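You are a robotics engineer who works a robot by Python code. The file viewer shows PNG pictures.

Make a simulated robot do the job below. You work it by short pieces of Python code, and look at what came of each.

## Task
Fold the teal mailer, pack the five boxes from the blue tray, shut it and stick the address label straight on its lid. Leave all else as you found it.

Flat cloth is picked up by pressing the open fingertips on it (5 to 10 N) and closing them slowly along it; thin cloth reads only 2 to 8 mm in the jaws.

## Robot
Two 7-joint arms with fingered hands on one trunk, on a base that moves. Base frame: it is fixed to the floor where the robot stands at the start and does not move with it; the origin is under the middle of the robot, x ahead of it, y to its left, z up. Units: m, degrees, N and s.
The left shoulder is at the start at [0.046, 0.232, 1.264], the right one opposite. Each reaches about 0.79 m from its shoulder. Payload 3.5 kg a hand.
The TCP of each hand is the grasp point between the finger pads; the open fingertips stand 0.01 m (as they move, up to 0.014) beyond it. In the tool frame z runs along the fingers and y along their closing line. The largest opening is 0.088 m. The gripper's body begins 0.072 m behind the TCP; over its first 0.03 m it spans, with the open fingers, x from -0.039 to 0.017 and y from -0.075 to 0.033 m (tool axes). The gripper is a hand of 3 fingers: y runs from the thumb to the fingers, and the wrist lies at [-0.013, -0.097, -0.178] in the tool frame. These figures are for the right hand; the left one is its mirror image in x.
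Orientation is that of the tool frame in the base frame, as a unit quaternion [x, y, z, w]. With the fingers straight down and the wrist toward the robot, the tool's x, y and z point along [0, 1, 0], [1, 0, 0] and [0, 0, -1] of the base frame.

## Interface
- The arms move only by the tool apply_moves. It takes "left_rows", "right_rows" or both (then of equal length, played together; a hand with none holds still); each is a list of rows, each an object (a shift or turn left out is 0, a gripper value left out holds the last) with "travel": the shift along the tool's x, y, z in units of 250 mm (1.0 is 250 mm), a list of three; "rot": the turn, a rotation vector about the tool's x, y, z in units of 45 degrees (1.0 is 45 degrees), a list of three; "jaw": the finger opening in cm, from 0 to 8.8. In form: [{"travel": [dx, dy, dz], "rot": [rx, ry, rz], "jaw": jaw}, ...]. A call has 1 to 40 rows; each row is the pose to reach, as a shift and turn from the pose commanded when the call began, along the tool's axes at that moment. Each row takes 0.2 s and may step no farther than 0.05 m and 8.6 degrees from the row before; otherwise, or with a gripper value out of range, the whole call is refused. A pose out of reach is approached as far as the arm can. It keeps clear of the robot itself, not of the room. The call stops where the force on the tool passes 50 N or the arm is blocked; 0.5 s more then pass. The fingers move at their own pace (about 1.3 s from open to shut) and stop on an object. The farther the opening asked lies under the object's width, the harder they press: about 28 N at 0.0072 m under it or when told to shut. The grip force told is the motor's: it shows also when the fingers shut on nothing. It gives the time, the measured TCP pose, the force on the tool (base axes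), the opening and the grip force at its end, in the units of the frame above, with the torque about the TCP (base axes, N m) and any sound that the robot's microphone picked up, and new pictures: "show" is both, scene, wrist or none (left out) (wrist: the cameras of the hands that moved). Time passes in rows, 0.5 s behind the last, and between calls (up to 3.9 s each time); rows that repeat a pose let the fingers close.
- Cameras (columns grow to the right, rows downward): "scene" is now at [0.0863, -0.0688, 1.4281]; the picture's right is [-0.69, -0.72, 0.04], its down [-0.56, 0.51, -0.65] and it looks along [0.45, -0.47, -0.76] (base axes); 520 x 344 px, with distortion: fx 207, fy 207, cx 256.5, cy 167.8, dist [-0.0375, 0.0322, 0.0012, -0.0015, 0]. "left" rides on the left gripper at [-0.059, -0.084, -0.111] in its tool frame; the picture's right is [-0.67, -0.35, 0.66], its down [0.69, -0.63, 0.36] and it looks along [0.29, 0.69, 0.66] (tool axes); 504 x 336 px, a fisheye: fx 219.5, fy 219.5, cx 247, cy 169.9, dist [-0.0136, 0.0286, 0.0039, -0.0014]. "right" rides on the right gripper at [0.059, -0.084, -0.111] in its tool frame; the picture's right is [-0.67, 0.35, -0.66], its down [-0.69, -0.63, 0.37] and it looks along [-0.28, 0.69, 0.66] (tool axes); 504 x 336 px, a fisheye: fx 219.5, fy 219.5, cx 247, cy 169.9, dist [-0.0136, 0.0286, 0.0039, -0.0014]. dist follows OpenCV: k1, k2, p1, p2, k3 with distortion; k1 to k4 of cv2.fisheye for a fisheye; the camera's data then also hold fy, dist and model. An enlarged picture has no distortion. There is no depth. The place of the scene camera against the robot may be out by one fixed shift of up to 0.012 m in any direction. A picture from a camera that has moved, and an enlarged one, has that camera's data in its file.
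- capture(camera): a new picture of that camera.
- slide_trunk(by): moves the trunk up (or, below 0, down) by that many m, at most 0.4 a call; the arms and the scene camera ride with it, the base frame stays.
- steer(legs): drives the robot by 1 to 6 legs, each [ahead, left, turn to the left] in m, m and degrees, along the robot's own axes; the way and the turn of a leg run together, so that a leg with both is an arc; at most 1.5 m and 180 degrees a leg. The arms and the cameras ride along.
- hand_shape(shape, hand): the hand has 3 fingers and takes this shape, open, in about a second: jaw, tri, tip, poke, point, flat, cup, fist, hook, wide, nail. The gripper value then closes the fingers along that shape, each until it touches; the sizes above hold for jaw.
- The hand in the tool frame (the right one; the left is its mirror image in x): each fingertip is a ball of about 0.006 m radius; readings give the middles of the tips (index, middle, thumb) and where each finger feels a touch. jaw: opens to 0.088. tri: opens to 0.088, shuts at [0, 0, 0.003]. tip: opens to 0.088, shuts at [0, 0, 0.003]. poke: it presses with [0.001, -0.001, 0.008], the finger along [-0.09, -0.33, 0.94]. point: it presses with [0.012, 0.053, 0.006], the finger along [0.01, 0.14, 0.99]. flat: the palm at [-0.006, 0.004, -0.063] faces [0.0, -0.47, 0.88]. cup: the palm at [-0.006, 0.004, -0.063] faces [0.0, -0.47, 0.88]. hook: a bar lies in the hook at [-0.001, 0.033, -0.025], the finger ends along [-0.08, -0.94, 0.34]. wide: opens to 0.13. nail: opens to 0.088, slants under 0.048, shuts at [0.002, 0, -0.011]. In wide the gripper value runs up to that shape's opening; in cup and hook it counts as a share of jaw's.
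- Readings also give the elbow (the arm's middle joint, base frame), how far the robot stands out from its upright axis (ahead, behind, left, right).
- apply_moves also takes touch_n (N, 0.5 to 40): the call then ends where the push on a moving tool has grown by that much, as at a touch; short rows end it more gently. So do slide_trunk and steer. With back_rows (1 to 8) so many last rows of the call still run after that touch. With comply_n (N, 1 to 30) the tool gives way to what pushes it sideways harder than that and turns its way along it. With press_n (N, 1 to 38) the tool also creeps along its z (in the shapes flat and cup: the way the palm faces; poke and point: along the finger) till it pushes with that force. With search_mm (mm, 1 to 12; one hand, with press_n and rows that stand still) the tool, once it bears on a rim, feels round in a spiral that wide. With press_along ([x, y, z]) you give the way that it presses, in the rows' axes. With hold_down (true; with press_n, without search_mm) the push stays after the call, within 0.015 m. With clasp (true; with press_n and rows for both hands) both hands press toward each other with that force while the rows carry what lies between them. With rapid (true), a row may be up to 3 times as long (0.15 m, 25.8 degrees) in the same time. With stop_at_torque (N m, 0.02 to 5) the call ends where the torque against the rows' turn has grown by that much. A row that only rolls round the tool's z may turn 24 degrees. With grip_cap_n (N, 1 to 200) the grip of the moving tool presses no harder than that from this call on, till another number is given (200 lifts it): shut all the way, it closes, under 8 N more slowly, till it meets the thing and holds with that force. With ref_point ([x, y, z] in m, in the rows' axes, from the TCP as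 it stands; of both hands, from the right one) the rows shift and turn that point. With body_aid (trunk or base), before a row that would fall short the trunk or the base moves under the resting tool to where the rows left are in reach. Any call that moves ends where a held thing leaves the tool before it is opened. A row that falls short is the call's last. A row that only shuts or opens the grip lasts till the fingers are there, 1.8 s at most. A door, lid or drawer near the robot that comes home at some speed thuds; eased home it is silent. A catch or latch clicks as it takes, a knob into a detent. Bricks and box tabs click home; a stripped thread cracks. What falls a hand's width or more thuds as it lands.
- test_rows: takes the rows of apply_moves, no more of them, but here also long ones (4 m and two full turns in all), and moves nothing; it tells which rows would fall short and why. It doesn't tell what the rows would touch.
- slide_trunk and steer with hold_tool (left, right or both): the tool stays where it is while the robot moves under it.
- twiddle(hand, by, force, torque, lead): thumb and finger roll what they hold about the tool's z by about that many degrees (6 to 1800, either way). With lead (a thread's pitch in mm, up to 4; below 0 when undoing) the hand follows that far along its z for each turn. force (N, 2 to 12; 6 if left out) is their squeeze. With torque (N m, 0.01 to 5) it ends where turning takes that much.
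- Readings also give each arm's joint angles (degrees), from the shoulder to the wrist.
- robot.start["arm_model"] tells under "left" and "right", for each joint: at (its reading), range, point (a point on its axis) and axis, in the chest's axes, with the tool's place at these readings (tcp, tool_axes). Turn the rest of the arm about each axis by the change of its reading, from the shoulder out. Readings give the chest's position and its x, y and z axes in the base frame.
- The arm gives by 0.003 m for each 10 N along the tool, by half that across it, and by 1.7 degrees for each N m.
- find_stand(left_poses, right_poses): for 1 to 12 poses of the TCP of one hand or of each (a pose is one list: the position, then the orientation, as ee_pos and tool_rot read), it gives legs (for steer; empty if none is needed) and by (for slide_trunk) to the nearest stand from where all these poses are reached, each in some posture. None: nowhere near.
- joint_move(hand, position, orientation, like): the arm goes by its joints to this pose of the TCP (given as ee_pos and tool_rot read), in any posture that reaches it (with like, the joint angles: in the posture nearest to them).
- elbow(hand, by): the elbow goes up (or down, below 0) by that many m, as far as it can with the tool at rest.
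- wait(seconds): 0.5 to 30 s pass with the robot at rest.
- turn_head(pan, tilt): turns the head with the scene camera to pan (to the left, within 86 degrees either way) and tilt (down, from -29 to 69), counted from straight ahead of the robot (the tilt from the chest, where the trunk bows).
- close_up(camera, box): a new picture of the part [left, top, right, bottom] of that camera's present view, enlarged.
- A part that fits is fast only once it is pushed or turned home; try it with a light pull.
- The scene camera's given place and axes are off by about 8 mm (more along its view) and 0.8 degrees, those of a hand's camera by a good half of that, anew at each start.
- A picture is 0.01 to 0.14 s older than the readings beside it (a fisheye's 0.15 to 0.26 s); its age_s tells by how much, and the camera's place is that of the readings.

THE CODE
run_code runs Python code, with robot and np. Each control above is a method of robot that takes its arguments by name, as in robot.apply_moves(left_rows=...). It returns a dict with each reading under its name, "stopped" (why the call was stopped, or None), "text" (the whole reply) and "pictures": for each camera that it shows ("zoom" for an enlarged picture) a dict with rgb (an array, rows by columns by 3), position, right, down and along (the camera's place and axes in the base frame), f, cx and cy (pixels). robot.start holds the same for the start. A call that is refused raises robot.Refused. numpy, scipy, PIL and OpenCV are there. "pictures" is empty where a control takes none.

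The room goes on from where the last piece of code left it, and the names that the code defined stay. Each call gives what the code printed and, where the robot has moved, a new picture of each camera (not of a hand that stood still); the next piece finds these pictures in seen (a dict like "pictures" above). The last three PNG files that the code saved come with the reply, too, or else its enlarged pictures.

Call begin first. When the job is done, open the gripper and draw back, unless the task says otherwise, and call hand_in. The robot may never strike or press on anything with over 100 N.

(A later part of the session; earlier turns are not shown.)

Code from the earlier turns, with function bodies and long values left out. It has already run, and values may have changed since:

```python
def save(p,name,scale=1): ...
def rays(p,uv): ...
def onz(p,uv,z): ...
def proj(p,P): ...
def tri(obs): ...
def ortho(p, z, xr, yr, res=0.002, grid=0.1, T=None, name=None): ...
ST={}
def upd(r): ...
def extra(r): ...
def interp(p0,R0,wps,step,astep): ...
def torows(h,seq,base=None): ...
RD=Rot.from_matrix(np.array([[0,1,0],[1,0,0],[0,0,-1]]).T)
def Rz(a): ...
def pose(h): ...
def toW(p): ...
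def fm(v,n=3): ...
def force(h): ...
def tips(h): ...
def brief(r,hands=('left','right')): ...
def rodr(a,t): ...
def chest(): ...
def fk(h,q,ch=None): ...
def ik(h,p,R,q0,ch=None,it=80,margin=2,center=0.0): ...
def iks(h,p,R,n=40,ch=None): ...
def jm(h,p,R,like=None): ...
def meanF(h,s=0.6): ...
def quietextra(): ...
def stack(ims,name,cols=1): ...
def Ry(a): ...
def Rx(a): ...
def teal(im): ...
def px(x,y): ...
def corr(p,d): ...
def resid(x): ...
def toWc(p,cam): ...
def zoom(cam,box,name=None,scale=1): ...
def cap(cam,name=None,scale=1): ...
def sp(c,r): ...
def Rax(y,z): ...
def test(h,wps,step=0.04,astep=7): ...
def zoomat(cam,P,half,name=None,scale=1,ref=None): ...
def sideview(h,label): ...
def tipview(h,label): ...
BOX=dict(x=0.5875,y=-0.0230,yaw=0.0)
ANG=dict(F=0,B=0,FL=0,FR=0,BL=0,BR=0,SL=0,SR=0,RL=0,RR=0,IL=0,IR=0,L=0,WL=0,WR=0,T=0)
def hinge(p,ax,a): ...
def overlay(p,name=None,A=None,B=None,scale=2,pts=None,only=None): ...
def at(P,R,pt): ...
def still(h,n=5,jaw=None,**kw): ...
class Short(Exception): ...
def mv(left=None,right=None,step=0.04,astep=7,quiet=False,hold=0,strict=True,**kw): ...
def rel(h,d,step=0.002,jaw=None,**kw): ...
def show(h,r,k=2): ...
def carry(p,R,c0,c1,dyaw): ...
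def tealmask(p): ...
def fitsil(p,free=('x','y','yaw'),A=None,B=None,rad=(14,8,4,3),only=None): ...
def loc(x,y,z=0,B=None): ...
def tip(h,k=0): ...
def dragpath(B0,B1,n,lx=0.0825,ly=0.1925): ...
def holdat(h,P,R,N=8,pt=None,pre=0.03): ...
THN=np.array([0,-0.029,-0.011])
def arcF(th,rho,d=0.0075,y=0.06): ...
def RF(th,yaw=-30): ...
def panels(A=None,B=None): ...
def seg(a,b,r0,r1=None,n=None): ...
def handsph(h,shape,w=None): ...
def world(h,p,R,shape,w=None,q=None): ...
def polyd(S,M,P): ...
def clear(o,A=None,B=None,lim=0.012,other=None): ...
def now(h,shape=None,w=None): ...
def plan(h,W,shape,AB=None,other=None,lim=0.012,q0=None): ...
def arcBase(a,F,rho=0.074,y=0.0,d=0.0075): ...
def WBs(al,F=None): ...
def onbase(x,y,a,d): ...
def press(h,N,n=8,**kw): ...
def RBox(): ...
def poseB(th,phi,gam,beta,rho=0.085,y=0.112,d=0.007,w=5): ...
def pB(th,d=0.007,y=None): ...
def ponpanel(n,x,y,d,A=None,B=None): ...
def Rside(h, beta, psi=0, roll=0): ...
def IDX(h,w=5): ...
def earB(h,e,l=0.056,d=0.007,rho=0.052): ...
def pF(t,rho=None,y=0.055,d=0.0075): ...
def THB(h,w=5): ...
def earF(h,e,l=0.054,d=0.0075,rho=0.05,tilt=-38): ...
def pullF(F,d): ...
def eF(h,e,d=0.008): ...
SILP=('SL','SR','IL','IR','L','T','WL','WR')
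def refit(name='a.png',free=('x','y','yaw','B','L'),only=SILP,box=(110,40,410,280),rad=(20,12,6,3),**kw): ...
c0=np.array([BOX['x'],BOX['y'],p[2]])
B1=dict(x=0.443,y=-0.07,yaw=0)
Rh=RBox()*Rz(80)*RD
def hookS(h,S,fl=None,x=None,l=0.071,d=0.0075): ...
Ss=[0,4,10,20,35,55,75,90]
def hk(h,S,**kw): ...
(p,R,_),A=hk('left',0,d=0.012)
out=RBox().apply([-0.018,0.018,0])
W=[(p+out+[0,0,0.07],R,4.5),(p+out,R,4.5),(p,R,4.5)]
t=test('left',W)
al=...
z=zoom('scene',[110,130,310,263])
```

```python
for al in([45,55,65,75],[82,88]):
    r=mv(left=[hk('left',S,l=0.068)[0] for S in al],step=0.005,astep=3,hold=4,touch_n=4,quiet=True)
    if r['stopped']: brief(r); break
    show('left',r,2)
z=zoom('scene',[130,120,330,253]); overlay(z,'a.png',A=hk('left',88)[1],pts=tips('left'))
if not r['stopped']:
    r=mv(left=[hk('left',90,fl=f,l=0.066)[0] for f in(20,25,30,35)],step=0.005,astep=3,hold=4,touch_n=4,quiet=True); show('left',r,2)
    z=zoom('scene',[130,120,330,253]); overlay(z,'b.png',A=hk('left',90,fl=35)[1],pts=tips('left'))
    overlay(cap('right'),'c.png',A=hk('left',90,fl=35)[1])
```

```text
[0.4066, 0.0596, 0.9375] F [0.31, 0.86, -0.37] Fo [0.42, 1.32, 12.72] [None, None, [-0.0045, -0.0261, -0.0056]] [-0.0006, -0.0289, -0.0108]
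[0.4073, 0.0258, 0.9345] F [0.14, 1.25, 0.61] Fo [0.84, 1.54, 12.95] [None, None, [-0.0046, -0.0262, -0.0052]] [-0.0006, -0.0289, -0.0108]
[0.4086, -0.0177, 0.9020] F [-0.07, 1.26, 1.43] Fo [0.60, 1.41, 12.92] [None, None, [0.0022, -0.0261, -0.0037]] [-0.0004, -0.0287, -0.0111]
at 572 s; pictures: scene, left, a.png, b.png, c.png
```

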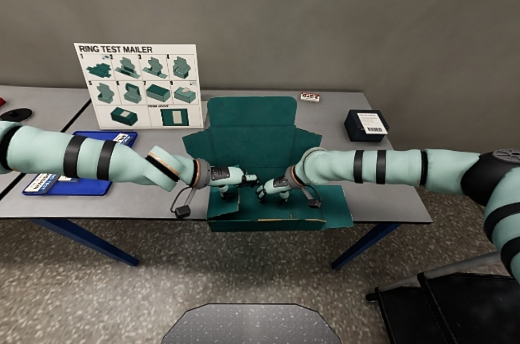

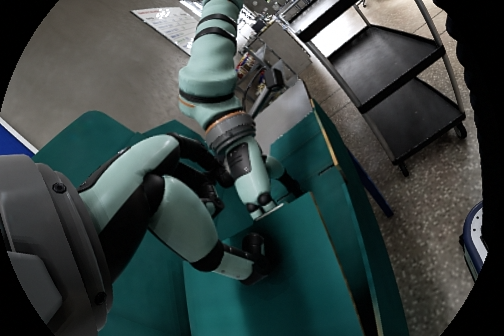

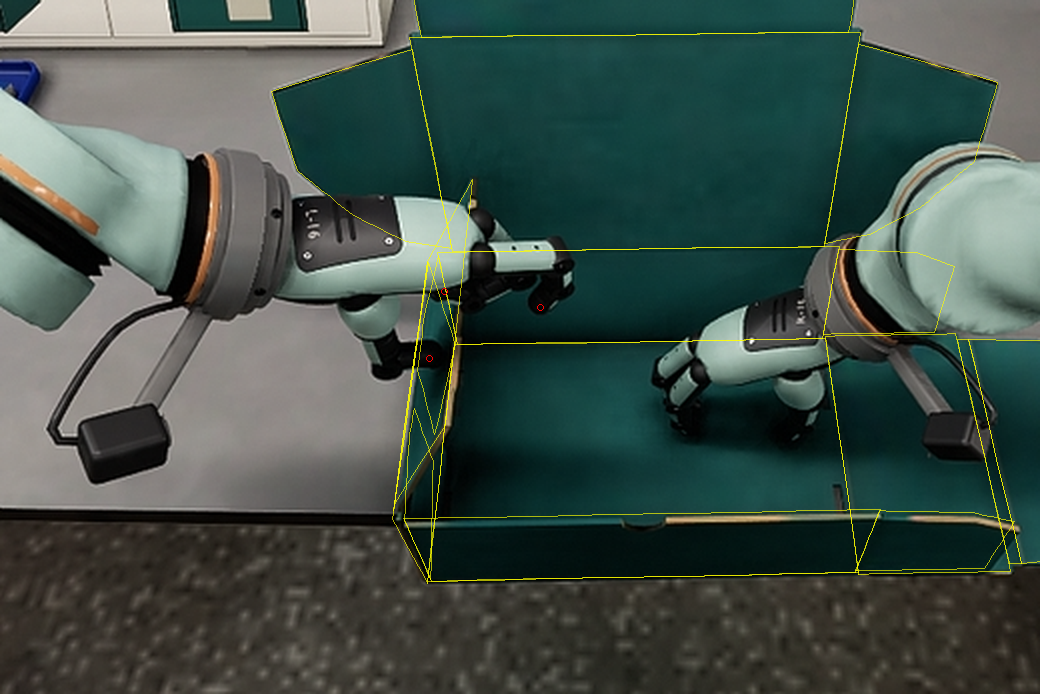

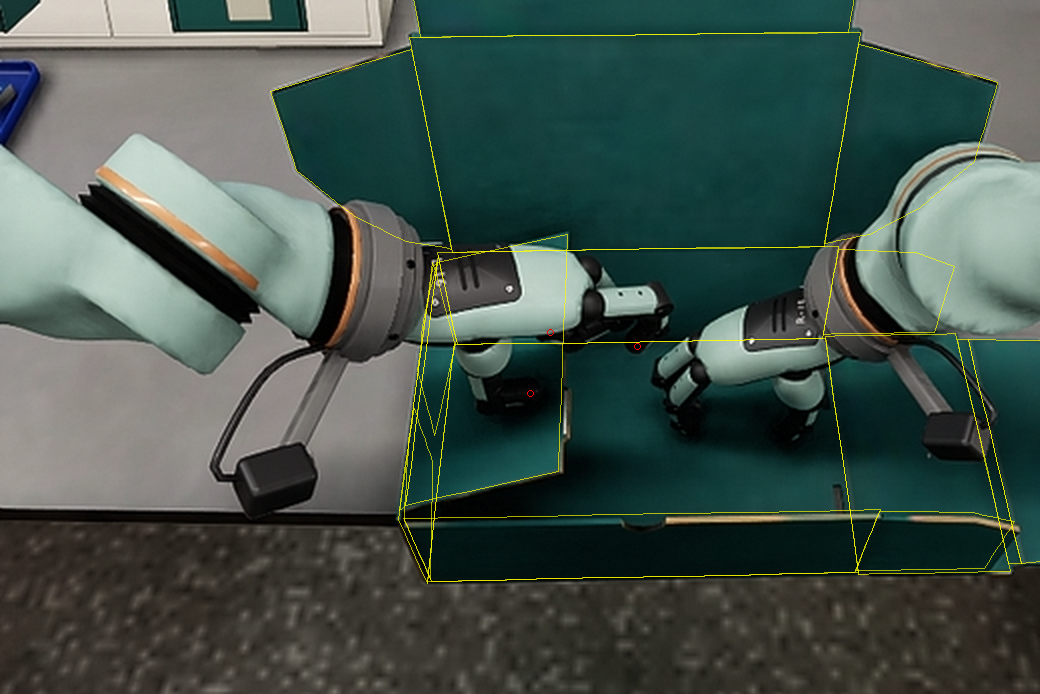

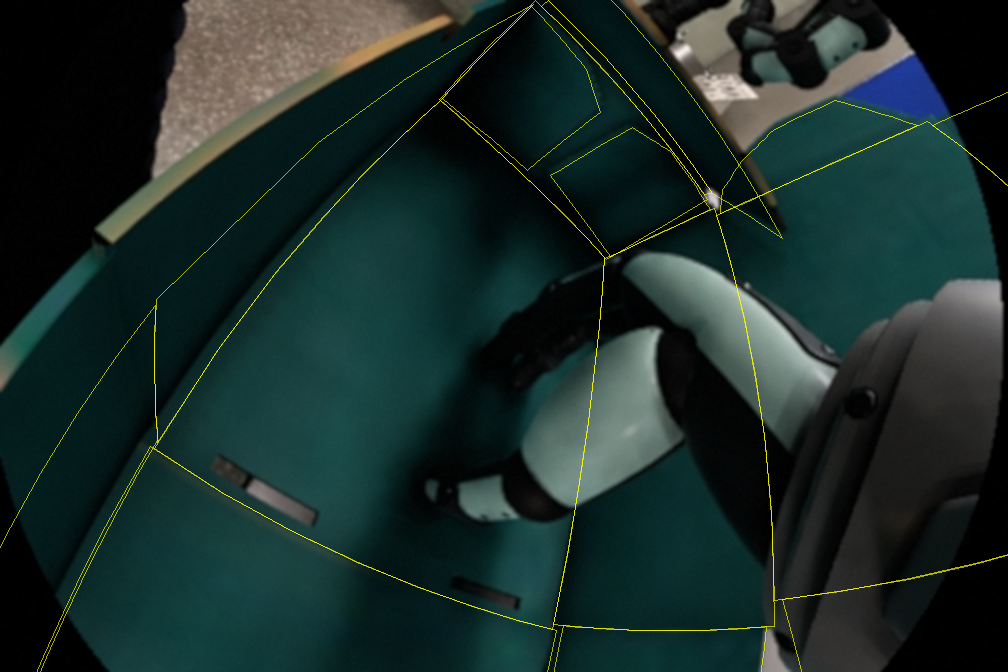

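```python
r=mv(left=[hk('left',S,fl=f,l=0.066)[0] for S,f in[(90,28),(85,20),(75,14),(65,8),(55,3),(45,0)]],step=0.006,astep=4,hold=2,quiet=True); show('left',r,2)
p,R=pose('left')
r=mv(left=[(p+[0,0.03,0.0],R),(p+[0,0.06,0.03],R)],step=0.01,quiet=True)
z=zoom('scene',[110,100,330,247]); a,b=fitsil(z,free=('SL','RL'),A=dict(SL=55,RL=8,IL=0),only=('SL','IL'),rad=(20,12,6,3)); overlay(z,'a.png',A=a)
overlay(cap('left'),'b.png',A=a)
```

```text
[0.4044, 0.1644, 0.8864] F [-0.66, 0.92, 2.24] Fo [1.36, 0.92, 13.31] [[0.002, 0.0235, -0.0124], [0.009, 0.0263, -0.0196], None] [-0.0004, -0.0287, -0.0111]
fit {'SL': 48.5318, 'RL': 22.6835} n 61 med 0.05
at 582 s; pictures: scene, left, a.png, b.png
```

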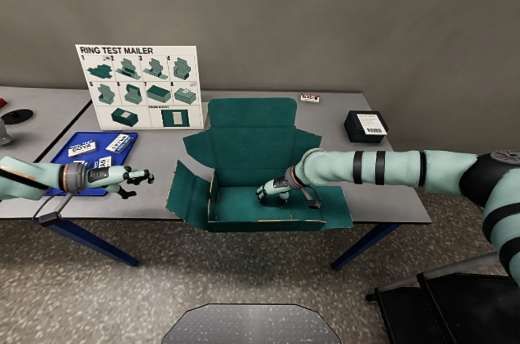

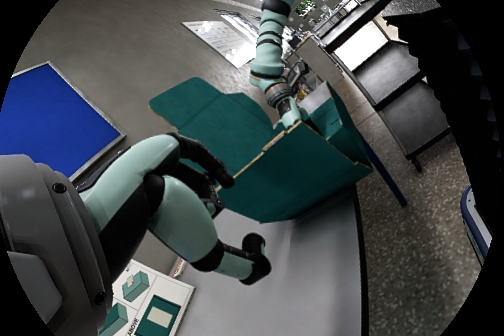

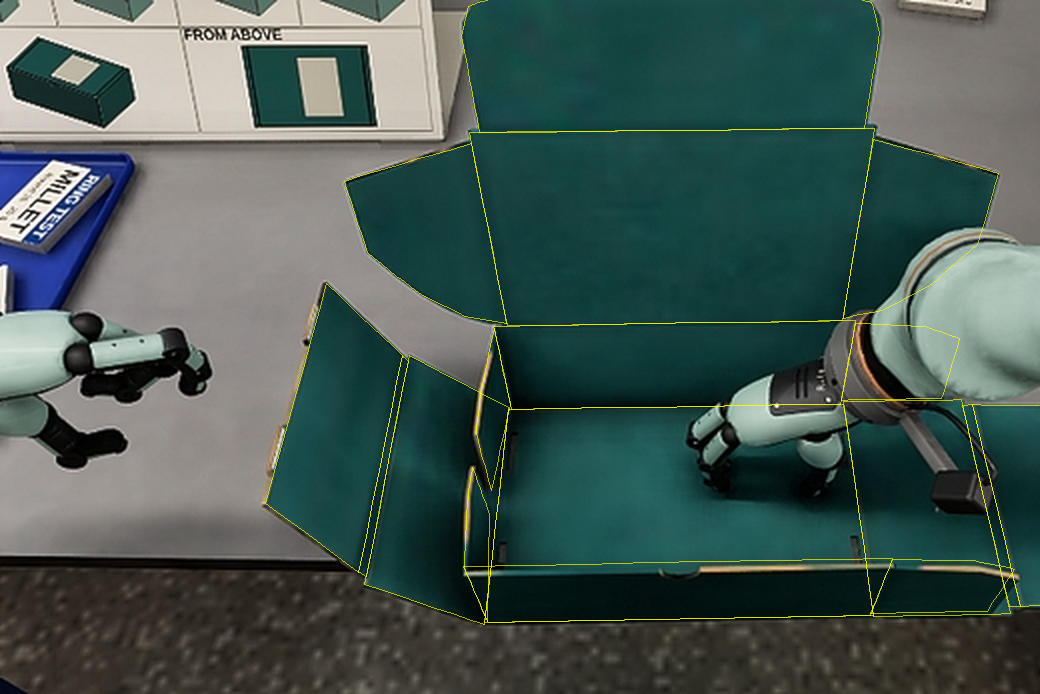

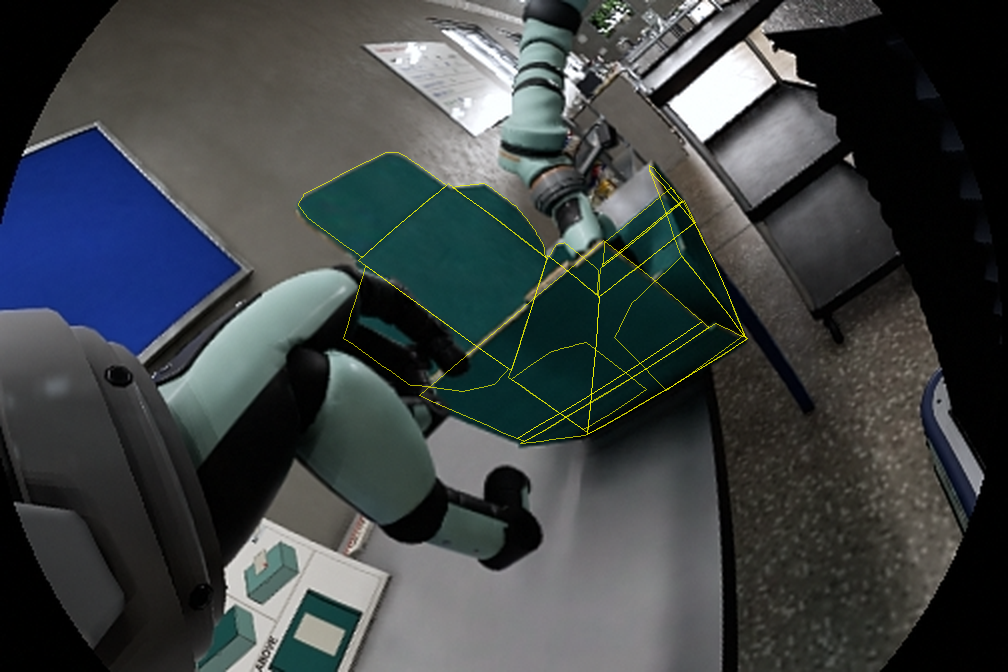

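```python
ANG.update(SL=48.5,RL=11.5,IL=11.5)
def rollpose(h,S,phi,rho=0.056,d=0.0075,x=-0.015,tilt=None,w=None,tz=None,ty=0.127):
    s=1 if h=='left' else -1; n='L' if s>0 else 'R'
    A={'S'+n:S,'R'+n:phi/2,'I'+n:phi/2}
    Pf=ponpanel('I'+n,x,s*(0.209+rho),d,A)
    if tz is None:
        R=RBox()*Rz(-s*90)*Ry(tilt)*RD
    else:
        Pt=loc(x,s*ty,tz); v=Pf-Pt; w=(np.linalg.norm(v)-0.012)*100
        R=Rax(v,np.cross(s*RBox().apply([1,0,0]),v)*1.0)
        if R.apply([0,0,1])[2]>0: R=Rax(v,-R.apply([0,0,1]))
    return (at(Pf,R,[0.002*s,w/200+0.006,0.003]),R,round(w,2)),A
def rollseq(h,S0,p0):
    out=[rollpose(h,S0,p0,d=0.022,tilt=-40,w=7),rollpose(h,S0,p0,tilt=-40,w=7),rollpose(h,60,p0+12,tilt=-38,w=7),rollpose(h,72,p0+18,tilt=-35,w=7),rollpose(h,83,p0+20,tilt=-32,w=7),rollpose(h,90,50,tilt=-30,w=7),rollpose(h,90,65,tilt=-28,w=7),rollpose(h,90,80,tilt=-26,w=7)]
    for phi,tz in[(95,0.062),(110,0.057),(122,0.051),(134,0.045),(145,0.039),(155,0.034),(164,0.031),(172,0.029),(180,0.028)]:
        out.append(rollpose(h,90,phi,tz=tz))
    return out
RS_=rollseq('left',48.5,23)
for w,A in RS_: print(w[2],fm(w[1].apply([0,0,1]),2),end=' | ')
print()
plan('left',[w for w,A in RS_],'jaw',[(A,None) for w,A in RS_],other=now('right'),lim=0.008);
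```

```text
7 [0.02, -0.64, -0.77] | 7 [0.02, -0.64, -0.77] | 7 [0.02, -0.62, -0.79] | 7 [0.02, -0.57, -0.82] | 7 [0.02, -0.53, -0.85] | 7 [0.02, -0.50, -0.87] | 7 [0.02, -0.47, -0.88] | 7 [0.02, -0.44, -0.90] | 6.48 [0.01, -0.39, -0.92] | 6.07 [0.01, -0.27, -0.96] | 5.61 [0.01, -0.21, -0.98] | 4.96 [0.01, -0.15, -0.99] | 4.23 [0.00, -0.12, -0.99] | 3.46 [0.00, -0.11, -0.99] | 2.67 [0.00, -0.08, -1.00] | 1.93 [0.00, -0.07, -1.00] | 1.15 [0.00, -0.04, -1.00] | 
0 [0.416, 0.179, 0.872] e0.000 [74, 76, -111, 88, -2, 75, 20] elb [0.24, 0.42, 1.16] 
1 [0.416, 0.165, 0.877] e0.000 [74, 76, -109, 90, -2, 72, 22] elb [0.24, 0.42, 1.16] middle/IL:-3 index/IL:2
2 [0.417, 0.128, 0.894] e0.000 [76, 77, -106, 97, -1, 61, 30] elb [0.24, 0.42, 1.17] middle/IL:1 index/IL:2
3 [0.418, 0.093, 0.901] e0.000 [79, 75, -105, 102, 0, 50, 37] elb [0.25, 0.41, 1.18] middle/IL:1 index/IL:2
4 [0.419, 0.065, 0.902] e0.000 [82, 72, -105, 105, 1, 42, 43] elb [0.26, 0.40, 1.18] middle/IL:1 index/IL:2
5 [0.420, 0.043, 0.895] e0.000 [82, 69, -105, 106, 1, 36, 47] elb [0.27, 0.39, 1.17] middle/IL:1 index/IL:2
6 [0.421, 0.034, 0.885] e0.000 [83, 67, -105, 106, 0, 33, 50] elb [0.28, 0.38, 1.17] middle/IL:0 index/IL:1
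7 [0.421, 0.027, 0.872] e0.000 [83, 65, -106, 105, -1, 30, 52] elb [0.29, 0.37, 1.17] middle/IL:0 index/IL:1 thumb/FL:5
8 [0.421, 0.022, 0.860] e0.000 [84, 63, -107, 104, -2, 27, 55] elb [0.30, 0.36, 1.17] thumb/FL:-2 middle/IL:0 index/IL:1 thumb/SL:2
9 [0.421, 0.022, 0.850] e0.000 [91, 60, -115, 105, -4, 21, 63] elb [0.31, 0.34, 1.19] thumb/FL:-2 middle/IL:0 index/IL:1 thumb/SL:2
10 [0.421, 0.024, 0.841] e0.000 [94, 57, -119, 105, -4, 19, 66] elb [0.32, 0.33, 1.20] thumb/FL:-2 middle/IL:0 index/IL:1 thumb/SL:2
11 [0.421, 0.026, 0.833] e0.000 [96, 55, -122, 105, -5, 17, 70] elb [0.33, 0.32, 1.20] thumb/FL:-2 middle/IL:0 index/IL:1 thumb/SL:1
12 [0.421, 0.030, 0.825] e0.000 [97, 54, -123, 104, -6, 16, 71] elb [0.33, 0.31, 1.20] thumb/FL:-2 middle/IL:0 index/IL:0 thumb/SL:2
13 [0.421, 0.034, 0.819] e0.000 [97, 54, -124, 104, -6, 16, 71] elb [0.33, 0.31, 1.20] thumb/FL:-2 index/IL:-0 middle/IL:0 thumb/SL:2
14 [0.420, 0.037, 0.816] e0.000 [98, 53, -125, 104, -6, 15, 72] elb [0.33, 0.31, 1.20] thumb/FL:-1 index/IL:-1 middle/IL:-0 thumb/SL:2
15 [0.420, 0.041, 0.813] e0.000 [98, 53, -126, 104, -7, 15, 73] elb [0.33, 0.31, 1.20] thumb/FL:-1 index/IL:-0 middle/IL:0 thumb/SL:2
16 [0.420, 0.045, 0.811] e0.000 [99, 52, -128, 104, -7, 15, 74] elb [0.34, 0.30, 1.21] thumb/FL:-1 index/IL:0 middle/IL:1 thumb/SL:2 index/SL:7 middle/SL:8
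at 582 s; pictures: none, as the robot has not moved
```

```python
r=rel('left',[0,0.02,0],step=0.02,quiet=True)
r=upd(robot.hand_shape(shape='jaw',hand='left'))
WS=[w for w,A in RS_]
t=test('left',WS[:9]); assert 'every row' in t,t
p,R,w=WS[0]
r=mv(left=[(p+[0,0.02,0.01],R,w),WS[0]],step=0.015,hold=1,quiet=True)
for i,j in((1,4),(4,7),(7,10)):
    r=mv(left=WS[i:j],step=0.005,astep=3,hold=3,touch_n=5,quiet=True)
    if r['stopped']: brief(r); break
    show('left',r,1); print(r['left_width'],r['left_gripper_force'])
A=RS_[j-1][1]
z=zoom('scene',[150,130,310,237]); overlay(z,'a.png',A=A,pts=tips('left'))
overlay(cap('right'),'b.png',A=A)
```

```text
[0.4289, 0.0593, 0.9252] F [-0.09, -0.13, 0.31] Fo [0.38, 1.17, 12.99] None [0.0088, 0.0414, 0.0025]
0.0711 0.1
[0.4331, -0.0043, 0.9010] F [-0.09, 1.20, 0.95] Fo [0.35, 1.13, 13.08] [None, [0.0062, 0.0412, 0.0103], None] [0.0088, 0.0414, 0.0025]
0.0707 0.1
t 595.5 stopped: stopped in row 6 (left hand): the force on the tool changed by as much as was asked; the commanded pose now lies on the row's line, as far along as the tool got
  left p [0.4200, 0.0251, 0.8673] y [0.03, -0.91, 0.41] z [0.01, -0.41, -0.91] F [-0.2, 2.2, 1.2] T [-0.02, 0.00, 0.00] w 0.0471 g 5.3 q [92, 62, -118, 106, 16, 30, 38] elb [0.30, 0.35, 1.20]
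  right p [0.4519, -0.1273, 0.7926] y [0.14, 0.99, -0.00] z [0.00, -0.00, -1.00] F [-1.7, 0.0, 14.4] T [-0.14, 0.09, 0.02] w 0.0467 g 0.8 q [74, 47, -89, 95, 102, -36, -19] elb [0.32, -0.45, 1.09]
   >> left_touch: [[-0.0066, 0.0285, 0.0101], -, [-0.0004, -0.0241, 0.0051]]
   >> right_still pressing with: 13
   >> right_touch: [[0.0081, 0.0293, 0.0091], [-0.0063, 0.0292, 0.009], [0.0027, -0.0349, 0.0106]]
   >> stopped in row 6 (left hand): the force on the tool changed by as much as was asked; the commanded pose now lies on the row's line, as far along as the tool got
at 595 s; pictures: scene, left, a.png, b.png
```

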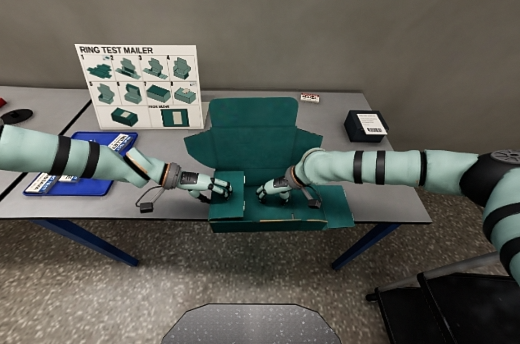

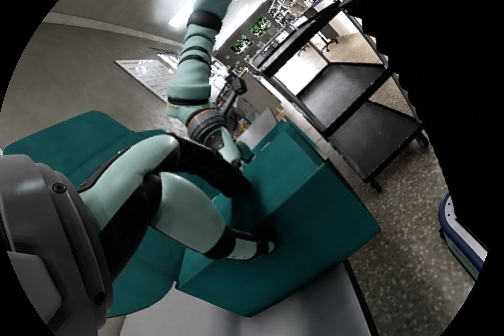

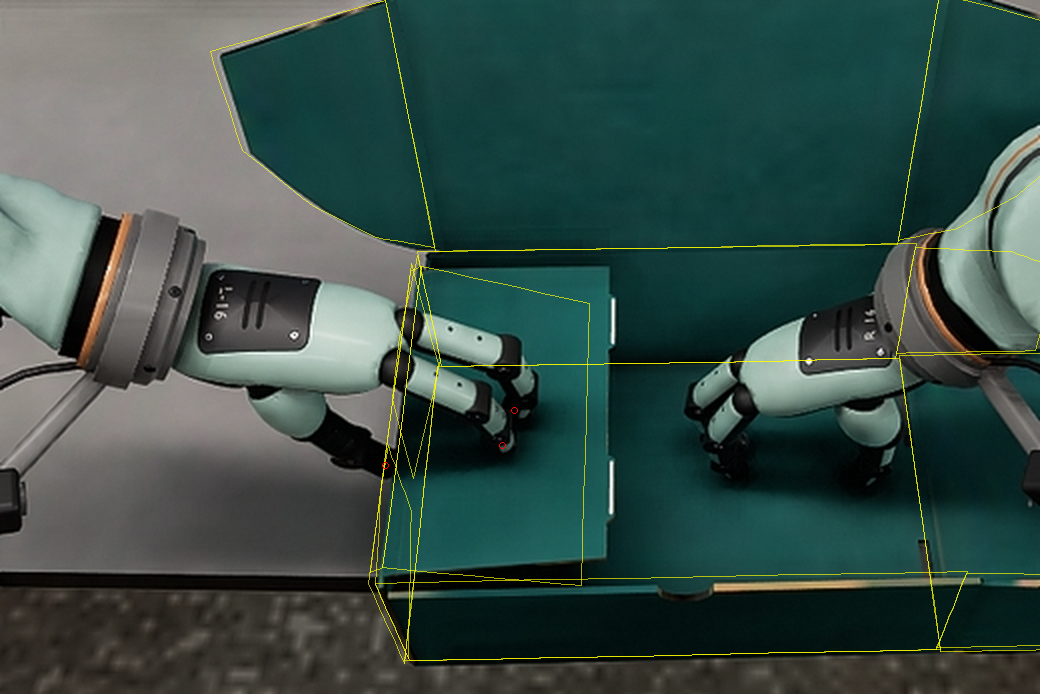

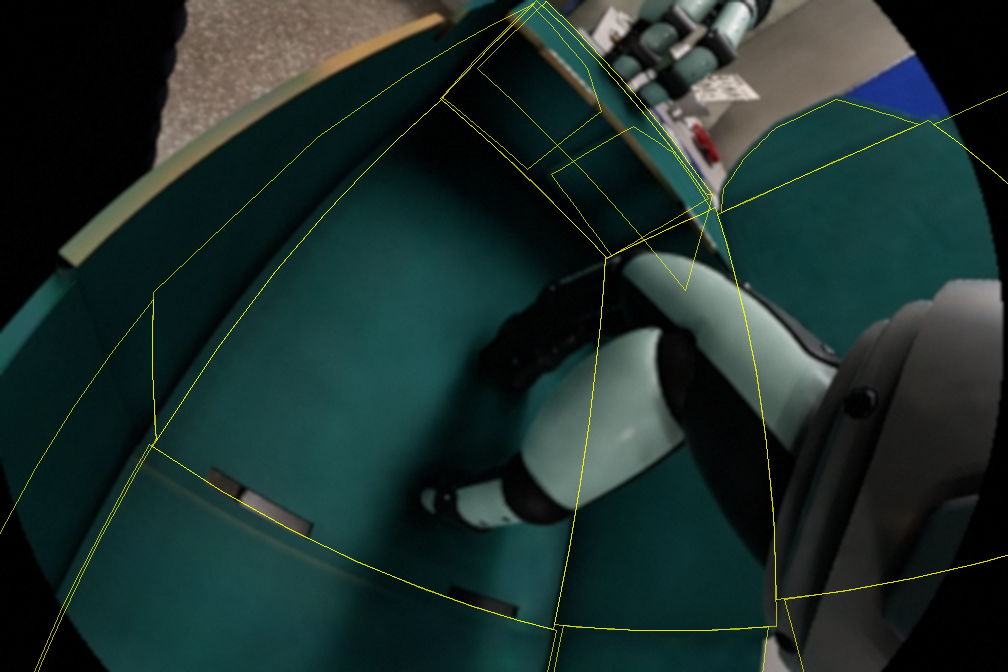

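```python
def tolocal(P): return RBox().inv().apply(np.array(P)-loc(0,0,0))
ANG.update(SL=90,RL=46,IL=46,FL=90,BL=90)
refit(None,only=('SR','IR','L','T','WL','WR'),rad=(8,5,3))
r=upd(robot.wait(seconds=1)); brief(r,('left',)); print(ST['left_fingertips'],tolocal(tips('left')))
z=zoom('scene',[150,130,310,237]); overlay(z,'a.png',pts=tips('left'))
```

```text
fit {'x': 0.4396, 'y': -0.0749, 'yaw': 2.5859, 'B': 82.955, 'L': 1.2655} n 170 med 0.44
t 596.5 stopped: None
  left p [0.4203, 0.0252, 0.8675] y [0.03, -0.91, 0.41] z [0.01, -0.41, -0.91] F [-0.8, 2.6, 0.6] T [-0.05, 0.01, 0.01] w 0.0413 g 1.0 q [92, 62, -118, 106, 16, 30, 38] elb [0.30, 0.35, 1.20]
   >> left_mean force: [0.81, 2.27, 0.11]
   >> left_touch: [[-0.0083, 0.0247, 0.0096], [0.0081, 0.0274, 0.0099], [-0.0001, -0.0242, 0.005]]
   >> right_mean force: [-0.87, -0.4, 13.42]
   >> right_still pressing with: 13
   >> right_touch: [[0.0089, 0.0286, 0.0089], [-0.0064, 0.0295, 0.009], [0.0032, -0.0354, 0.0103]]
[[-0.0051, 0.0241, 0.0033], [0.009, 0.029, 0.0029], [-0.0004, -0.0284, 0.0025]] [[-0.0202  0.0776  0.0943]
 [-0.0061  0.0731  0.0967]
 [-0.0149  0.1258  0.0736]]
at 596 s; pictures: scene, left, a.png
```

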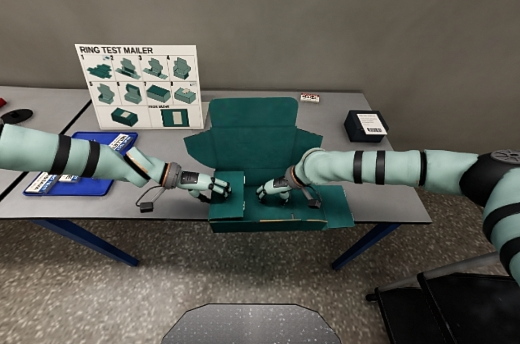

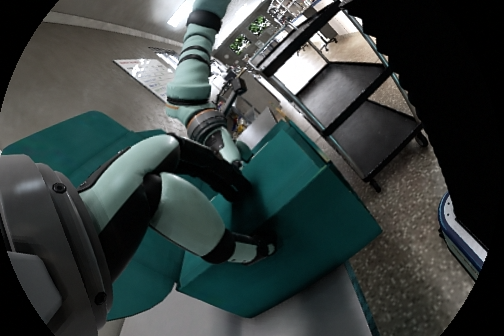

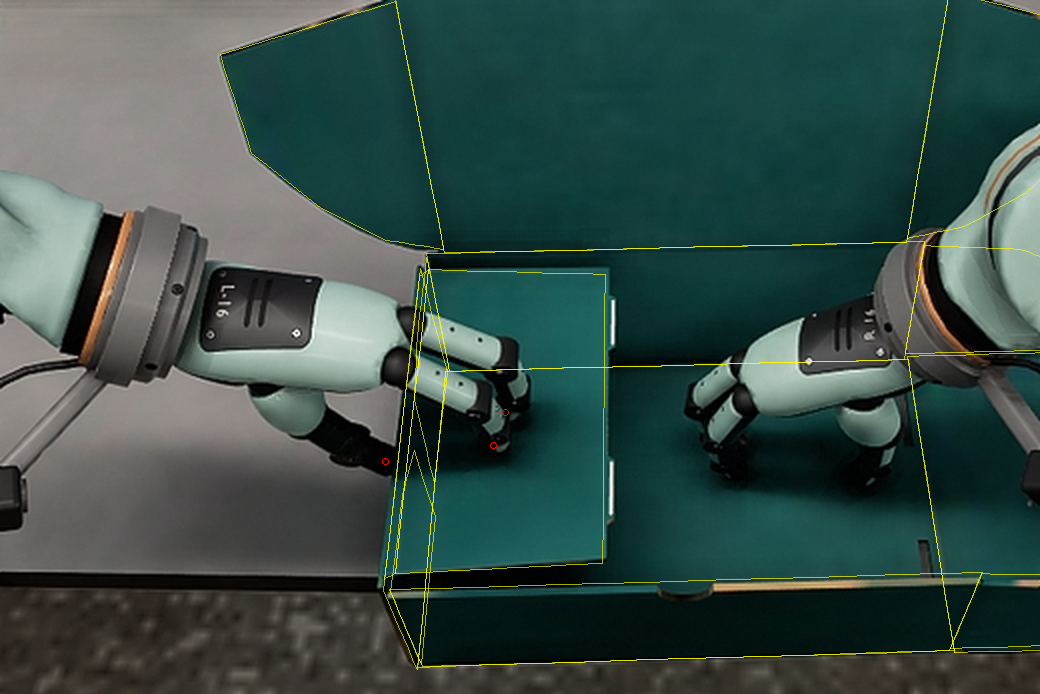

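```python
from scipy.optimize import brentq
def rollw(h,phi,tz,w=5.6,ty=0.1275,**kw):
    rho=brentq(lambda r:rollpose(h,90,phi,rho=r,tz=tz,ty=ty,**kw)[0][2]-w,0.02,0.09,xtol=1e-4)
    (p,R,_),A=rollpose(h,90,phi,rho=rho,tz=tz,ty=ty,**kw); return (p,R,w),A,rho
seq=[rollw('left',phi,tz) for phi,tz in[(94,0.070),(104,0.064),(114,0.057),(123,0.050),(131,0.043)]]
print([round(s[2],3) for s in seq])
r=mv(left=[seq[0][0]],step=0.003,astep=2,hold=4,quiet=True); show('left',r,1); print(r['left_width'],r['left_gripper_force'],tolocal(tips('left')))
for s in seq[1:]:
    r=mv(left=[s[0][:2]],step=0.004,astep=2,hold=2,touch_n=6,quiet=True)
    print(r['stopped'],r['left_width'],r['left_gripper_force'],fm(force('left'),1),r.get('left_touch'),tolocal(tips('left')).round(3).tolist())
    if r['stopped']: break
z=zoom('scene',[150,130,310,237]); overlay(z,'a.png',A=s[1],pts=tips('left'))
overlay(cap('right'),'b.png',A=s[1])
```

```text
[0.049, 0.049, 0.052, 0.056, 0.061]
[0.4276, -0.0128, 0.8758] F [0.23, 0.41, 1.36] Fo [-0.64, -0.47, 13.47] [None, [0.0074, 0.0353, 0.0101], None] [0.0097, 0.0353, 0.0028]
0.0576 0.1 [[-0.0233  0.0638  0.0957]
 [-0.0091  0.0626  0.0958]
 [-0.0184  0.1292  0.0717]]
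None 0.0567 0.2 [-0.4, 0.1, 1.9] [None, [0.0111, 0.0327, 0.01], None] [[-0.021, 0.063, 0.084], [-0.007, 0.065, 0.082], [-0.016, 0.13, 0.063]]
None 0.0567 0.1 [-0.5, 1.0, 2.1] [None, [0.011, 0.0325, 0.0103], None] [[-0.022, 0.062, 0.076], [-0.008, 0.064, 0.074], [-0.017, 0.129, 0.057]]
None 0.0571 0.0 [0.4, -0.0, 0.9] [[-0.0043, 0.0305, 0.0073], [0.0107, 0.0321, 0.0092], None] [[-0.019, 0.06, 0.065], [-0.005, 0.06, 0.065], [-0.015, 0.128, 0.051]]
None 0.0563 0.0 [-0.4, -1.0, 2.0] [[-0.005, 0.0306, 0.0074], [0.0103, 0.0311, 0.0066], None] [[-0.023, 0.061, 0.054], [-0.009, 0.061, 0.053], [-0.019, 0.13, 0.044]]
at 604 s; pictures: scene, left, a.png, b.png
```

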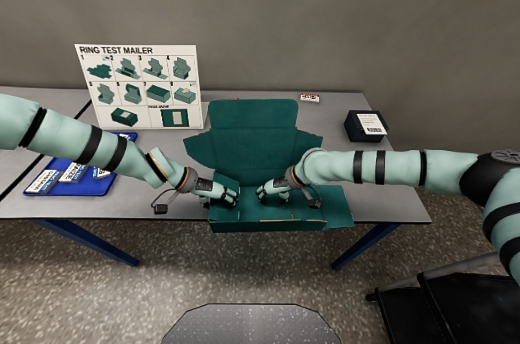

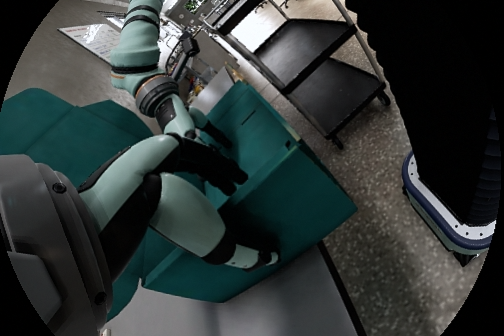

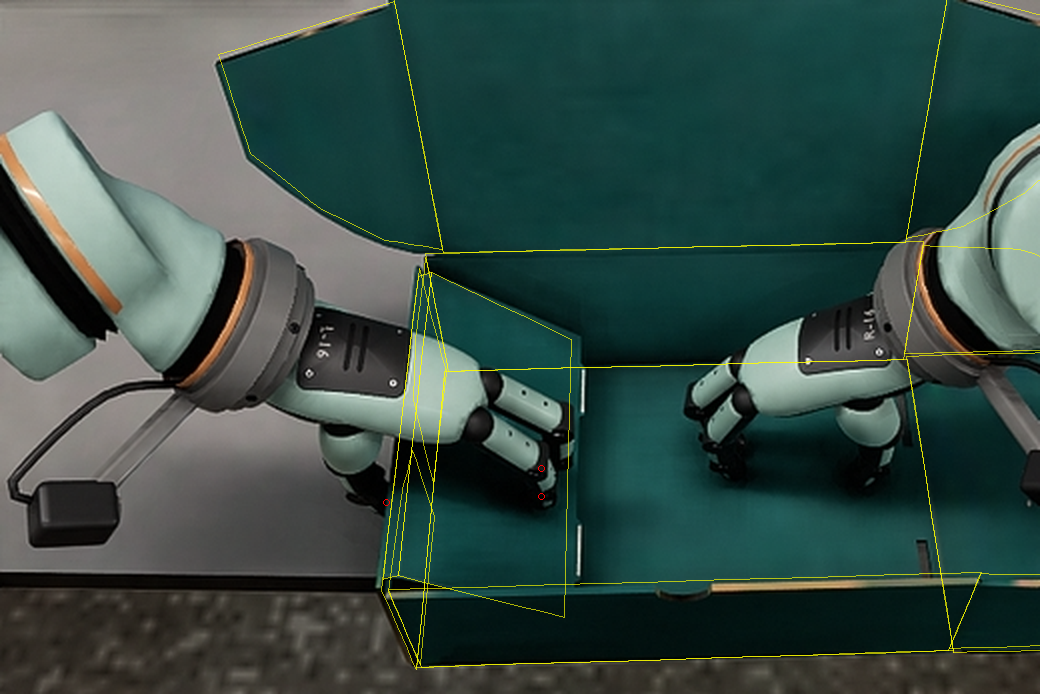

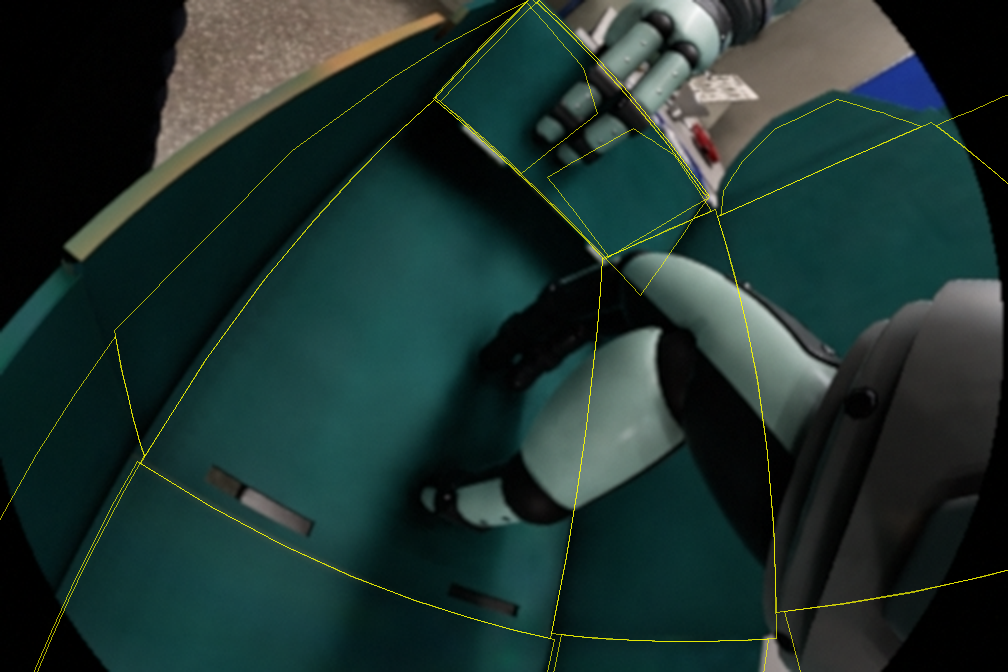

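```python
seq=[rollpose('left',90,phi,rho=0.057,tz=tz,ty=0.1275) for phi,tz in[(139,0.039),(148,0.035),(157,0.032),(166,0.030),(174,0.029),(181,0.028)]]
print([s[0][2] for s in seq])
r=mv(left=[s[0] for s in seq],step=0.05,astep=8,hold=3,comply_n=5,grip_cap_n=14)
print(tolocal(tips('left')).round(3).tolist())
A=dict(SL=90,RL=90,IL=90)
z=zoom('scene',[150,130,310,237]); overlay(z,'a.png',A=A,pts=tips('left'))
overlay(cap('right'),'b.png',A=A)
```

```text
[np.float64(4.8), np.float64(4.13), np.float64(3.38), np.float64(2.56), np.float64(1.79), np.float64(1.1)]
t 606.0 stopped: None
  left p [0.4168, 0.0370, 0.8107] y [0.04, -1.00, -0.01] z [0.00, 0.01, -1.00] F [-1.2, -5.1, 2.5] T [-0.12, 0.03, -0.01] w 0.0274 g 13.6 q [106, 47, -136, 105, 20, 12, 54] elb [0.34, 0.27, 1.23]
   >> left_mean force: [-1.87, -5.1, 2.33]
   >> left_touch: [[-0.0049, 0.0178, 0.0035], [0.0086, 0.0181, 0.0042], [-0.0018, -0.0083, 0.0012]]
   >> right_mean force: [-0.17, 1.24, 13.48]
   >> right_still pressing with: 13
   >> right_touch: [[0.0086, 0.0305, 0.0099], [-0.0069, 0.0299, 0.0098], [0.003, -0.0341, 0.0097]]
[[-0.023, 0.092, 0.027], [-0.008, 0.091, 0.028], [-0.019, 0.126, 0.03]]
at 606 s; pictures: scene, left, a.png, b.png
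```

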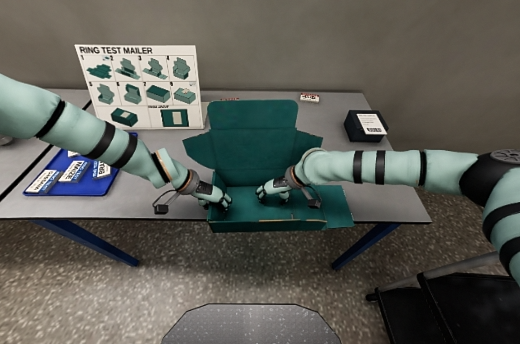

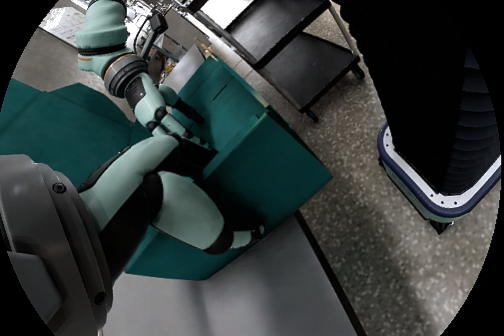

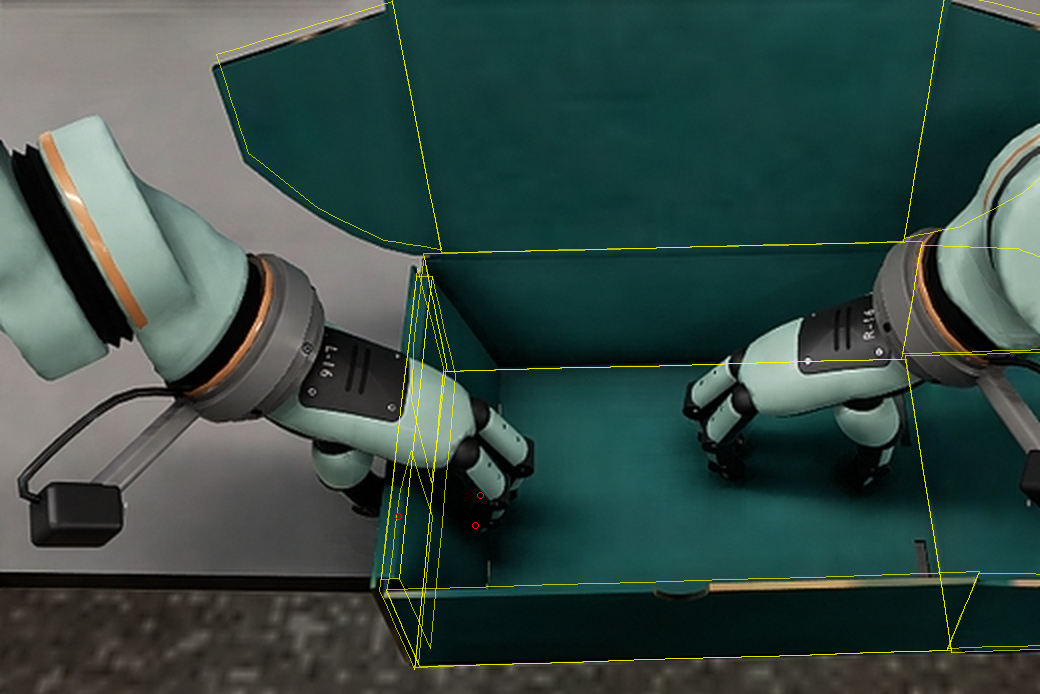

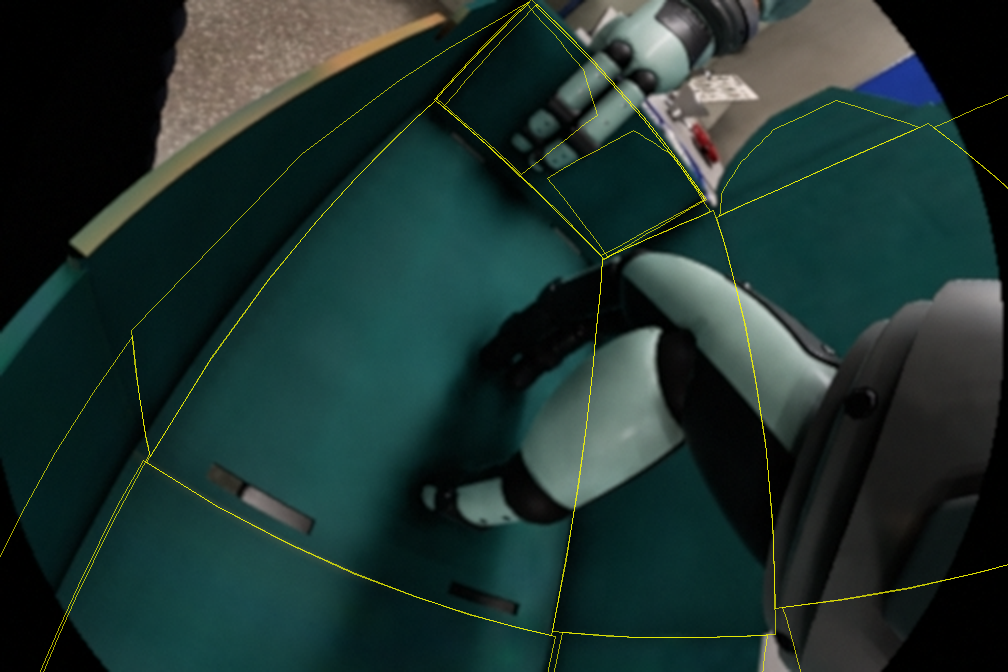

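```python
c=cap('right'); zoomat('right',loc(0,0.09,0.02),50,'a.png',2,ref=c)
r=still('left',5,jaw=0.6,comply_n=4,grip_cap_n=21)
print(tolocal(tips('left')).round(3).tolist())
c=cap('right'); zoomat('right',loc(0,0.09,0.02),50,'b.png',2,ref=c)
```

```text
t 607.2 stopped: None
  left p [0.4164, 0.0372, 0.8106] y [0.04, -1.00, -0.01] z [0.00, 0.01, -1.00] F [-0.5, -2.3, 1.0] T [-0.09, 0.05, -0.02] w 0.025 g 21.2 q [106, 47, -136, 105, 20, 12, 54] elb [0.34, 0.27, 1.23]
   >> left_mean force: [-1.68, -4.59, 1.3]
   >> left_touch: [[-0.0042, 0.0172, 0.0033], [0.0088, 0.0166, 0.0036], [0.0004, -0.0077, 0.0002]]
   >> right_mean force: [-0.53, 0.59, 13.33]
   >> right_still pressing with: 13
   >> right_touch: [[0.0094, 0.0301, 0.0096], [-0.0071, 0.03, 0.0108], [0.0032, -0.0345, 0.0099]]
[[-0.022, 0.093, 0.028], [-0.009, 0.093, 0.029], [-0.019, 0.125, 0.03]]
at 607 s; pictures: scene, a.png, b.png
```

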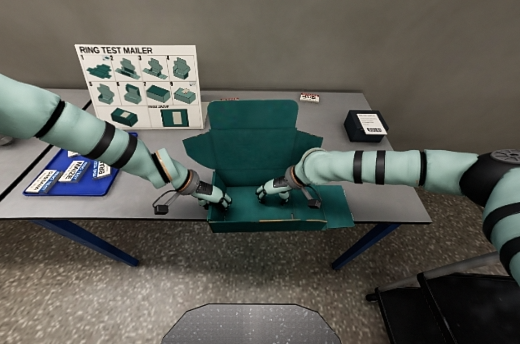

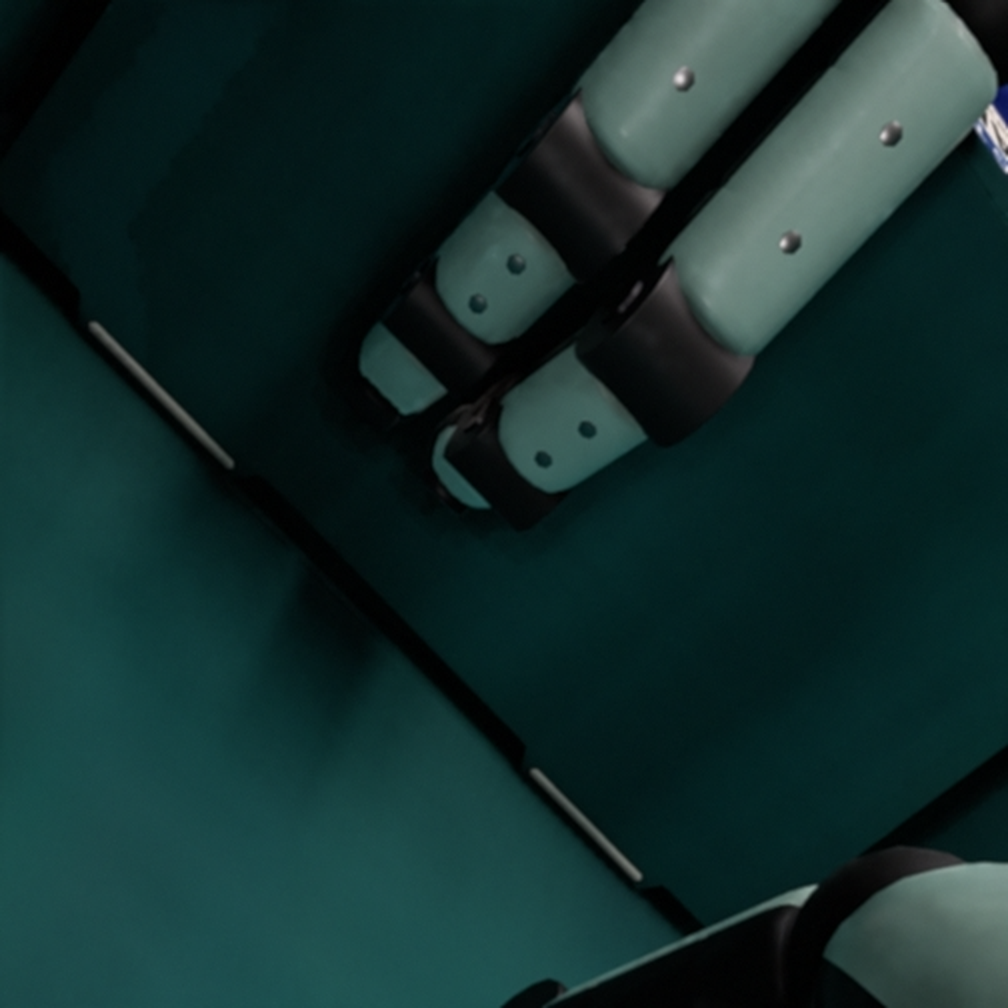

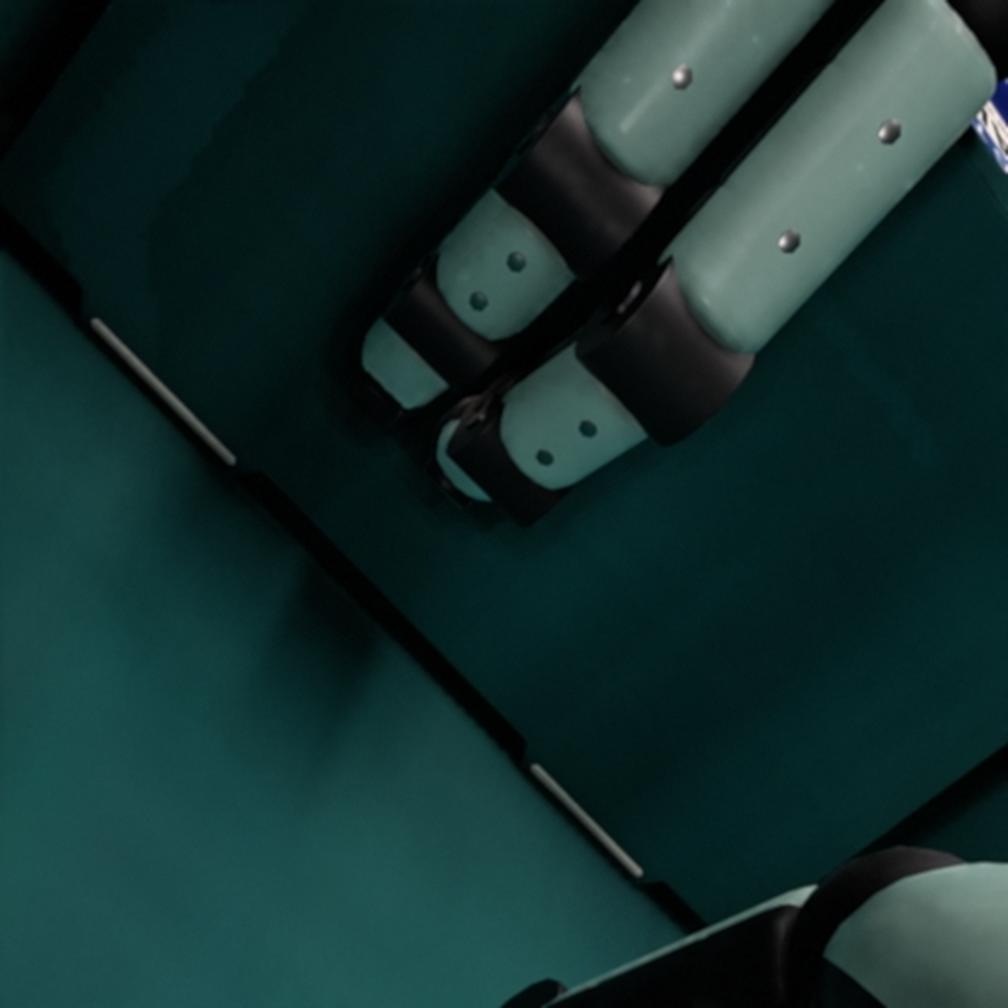

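```python
c=cap('left'); zoomat('left',loc(-0.074,0.11,0.08),42,'a.png',2,ref=c)
c=cap('scene'); zoomat('scene',loc(-0.07,0.11,0.07),20,'b.png',2,ref=c)
zoomat('scene',loc(0.07,0.11,0.06),20,'c.png',2,ref=c);
```

```text
at 607 s; pictures: a.png, b.png, c.png
```

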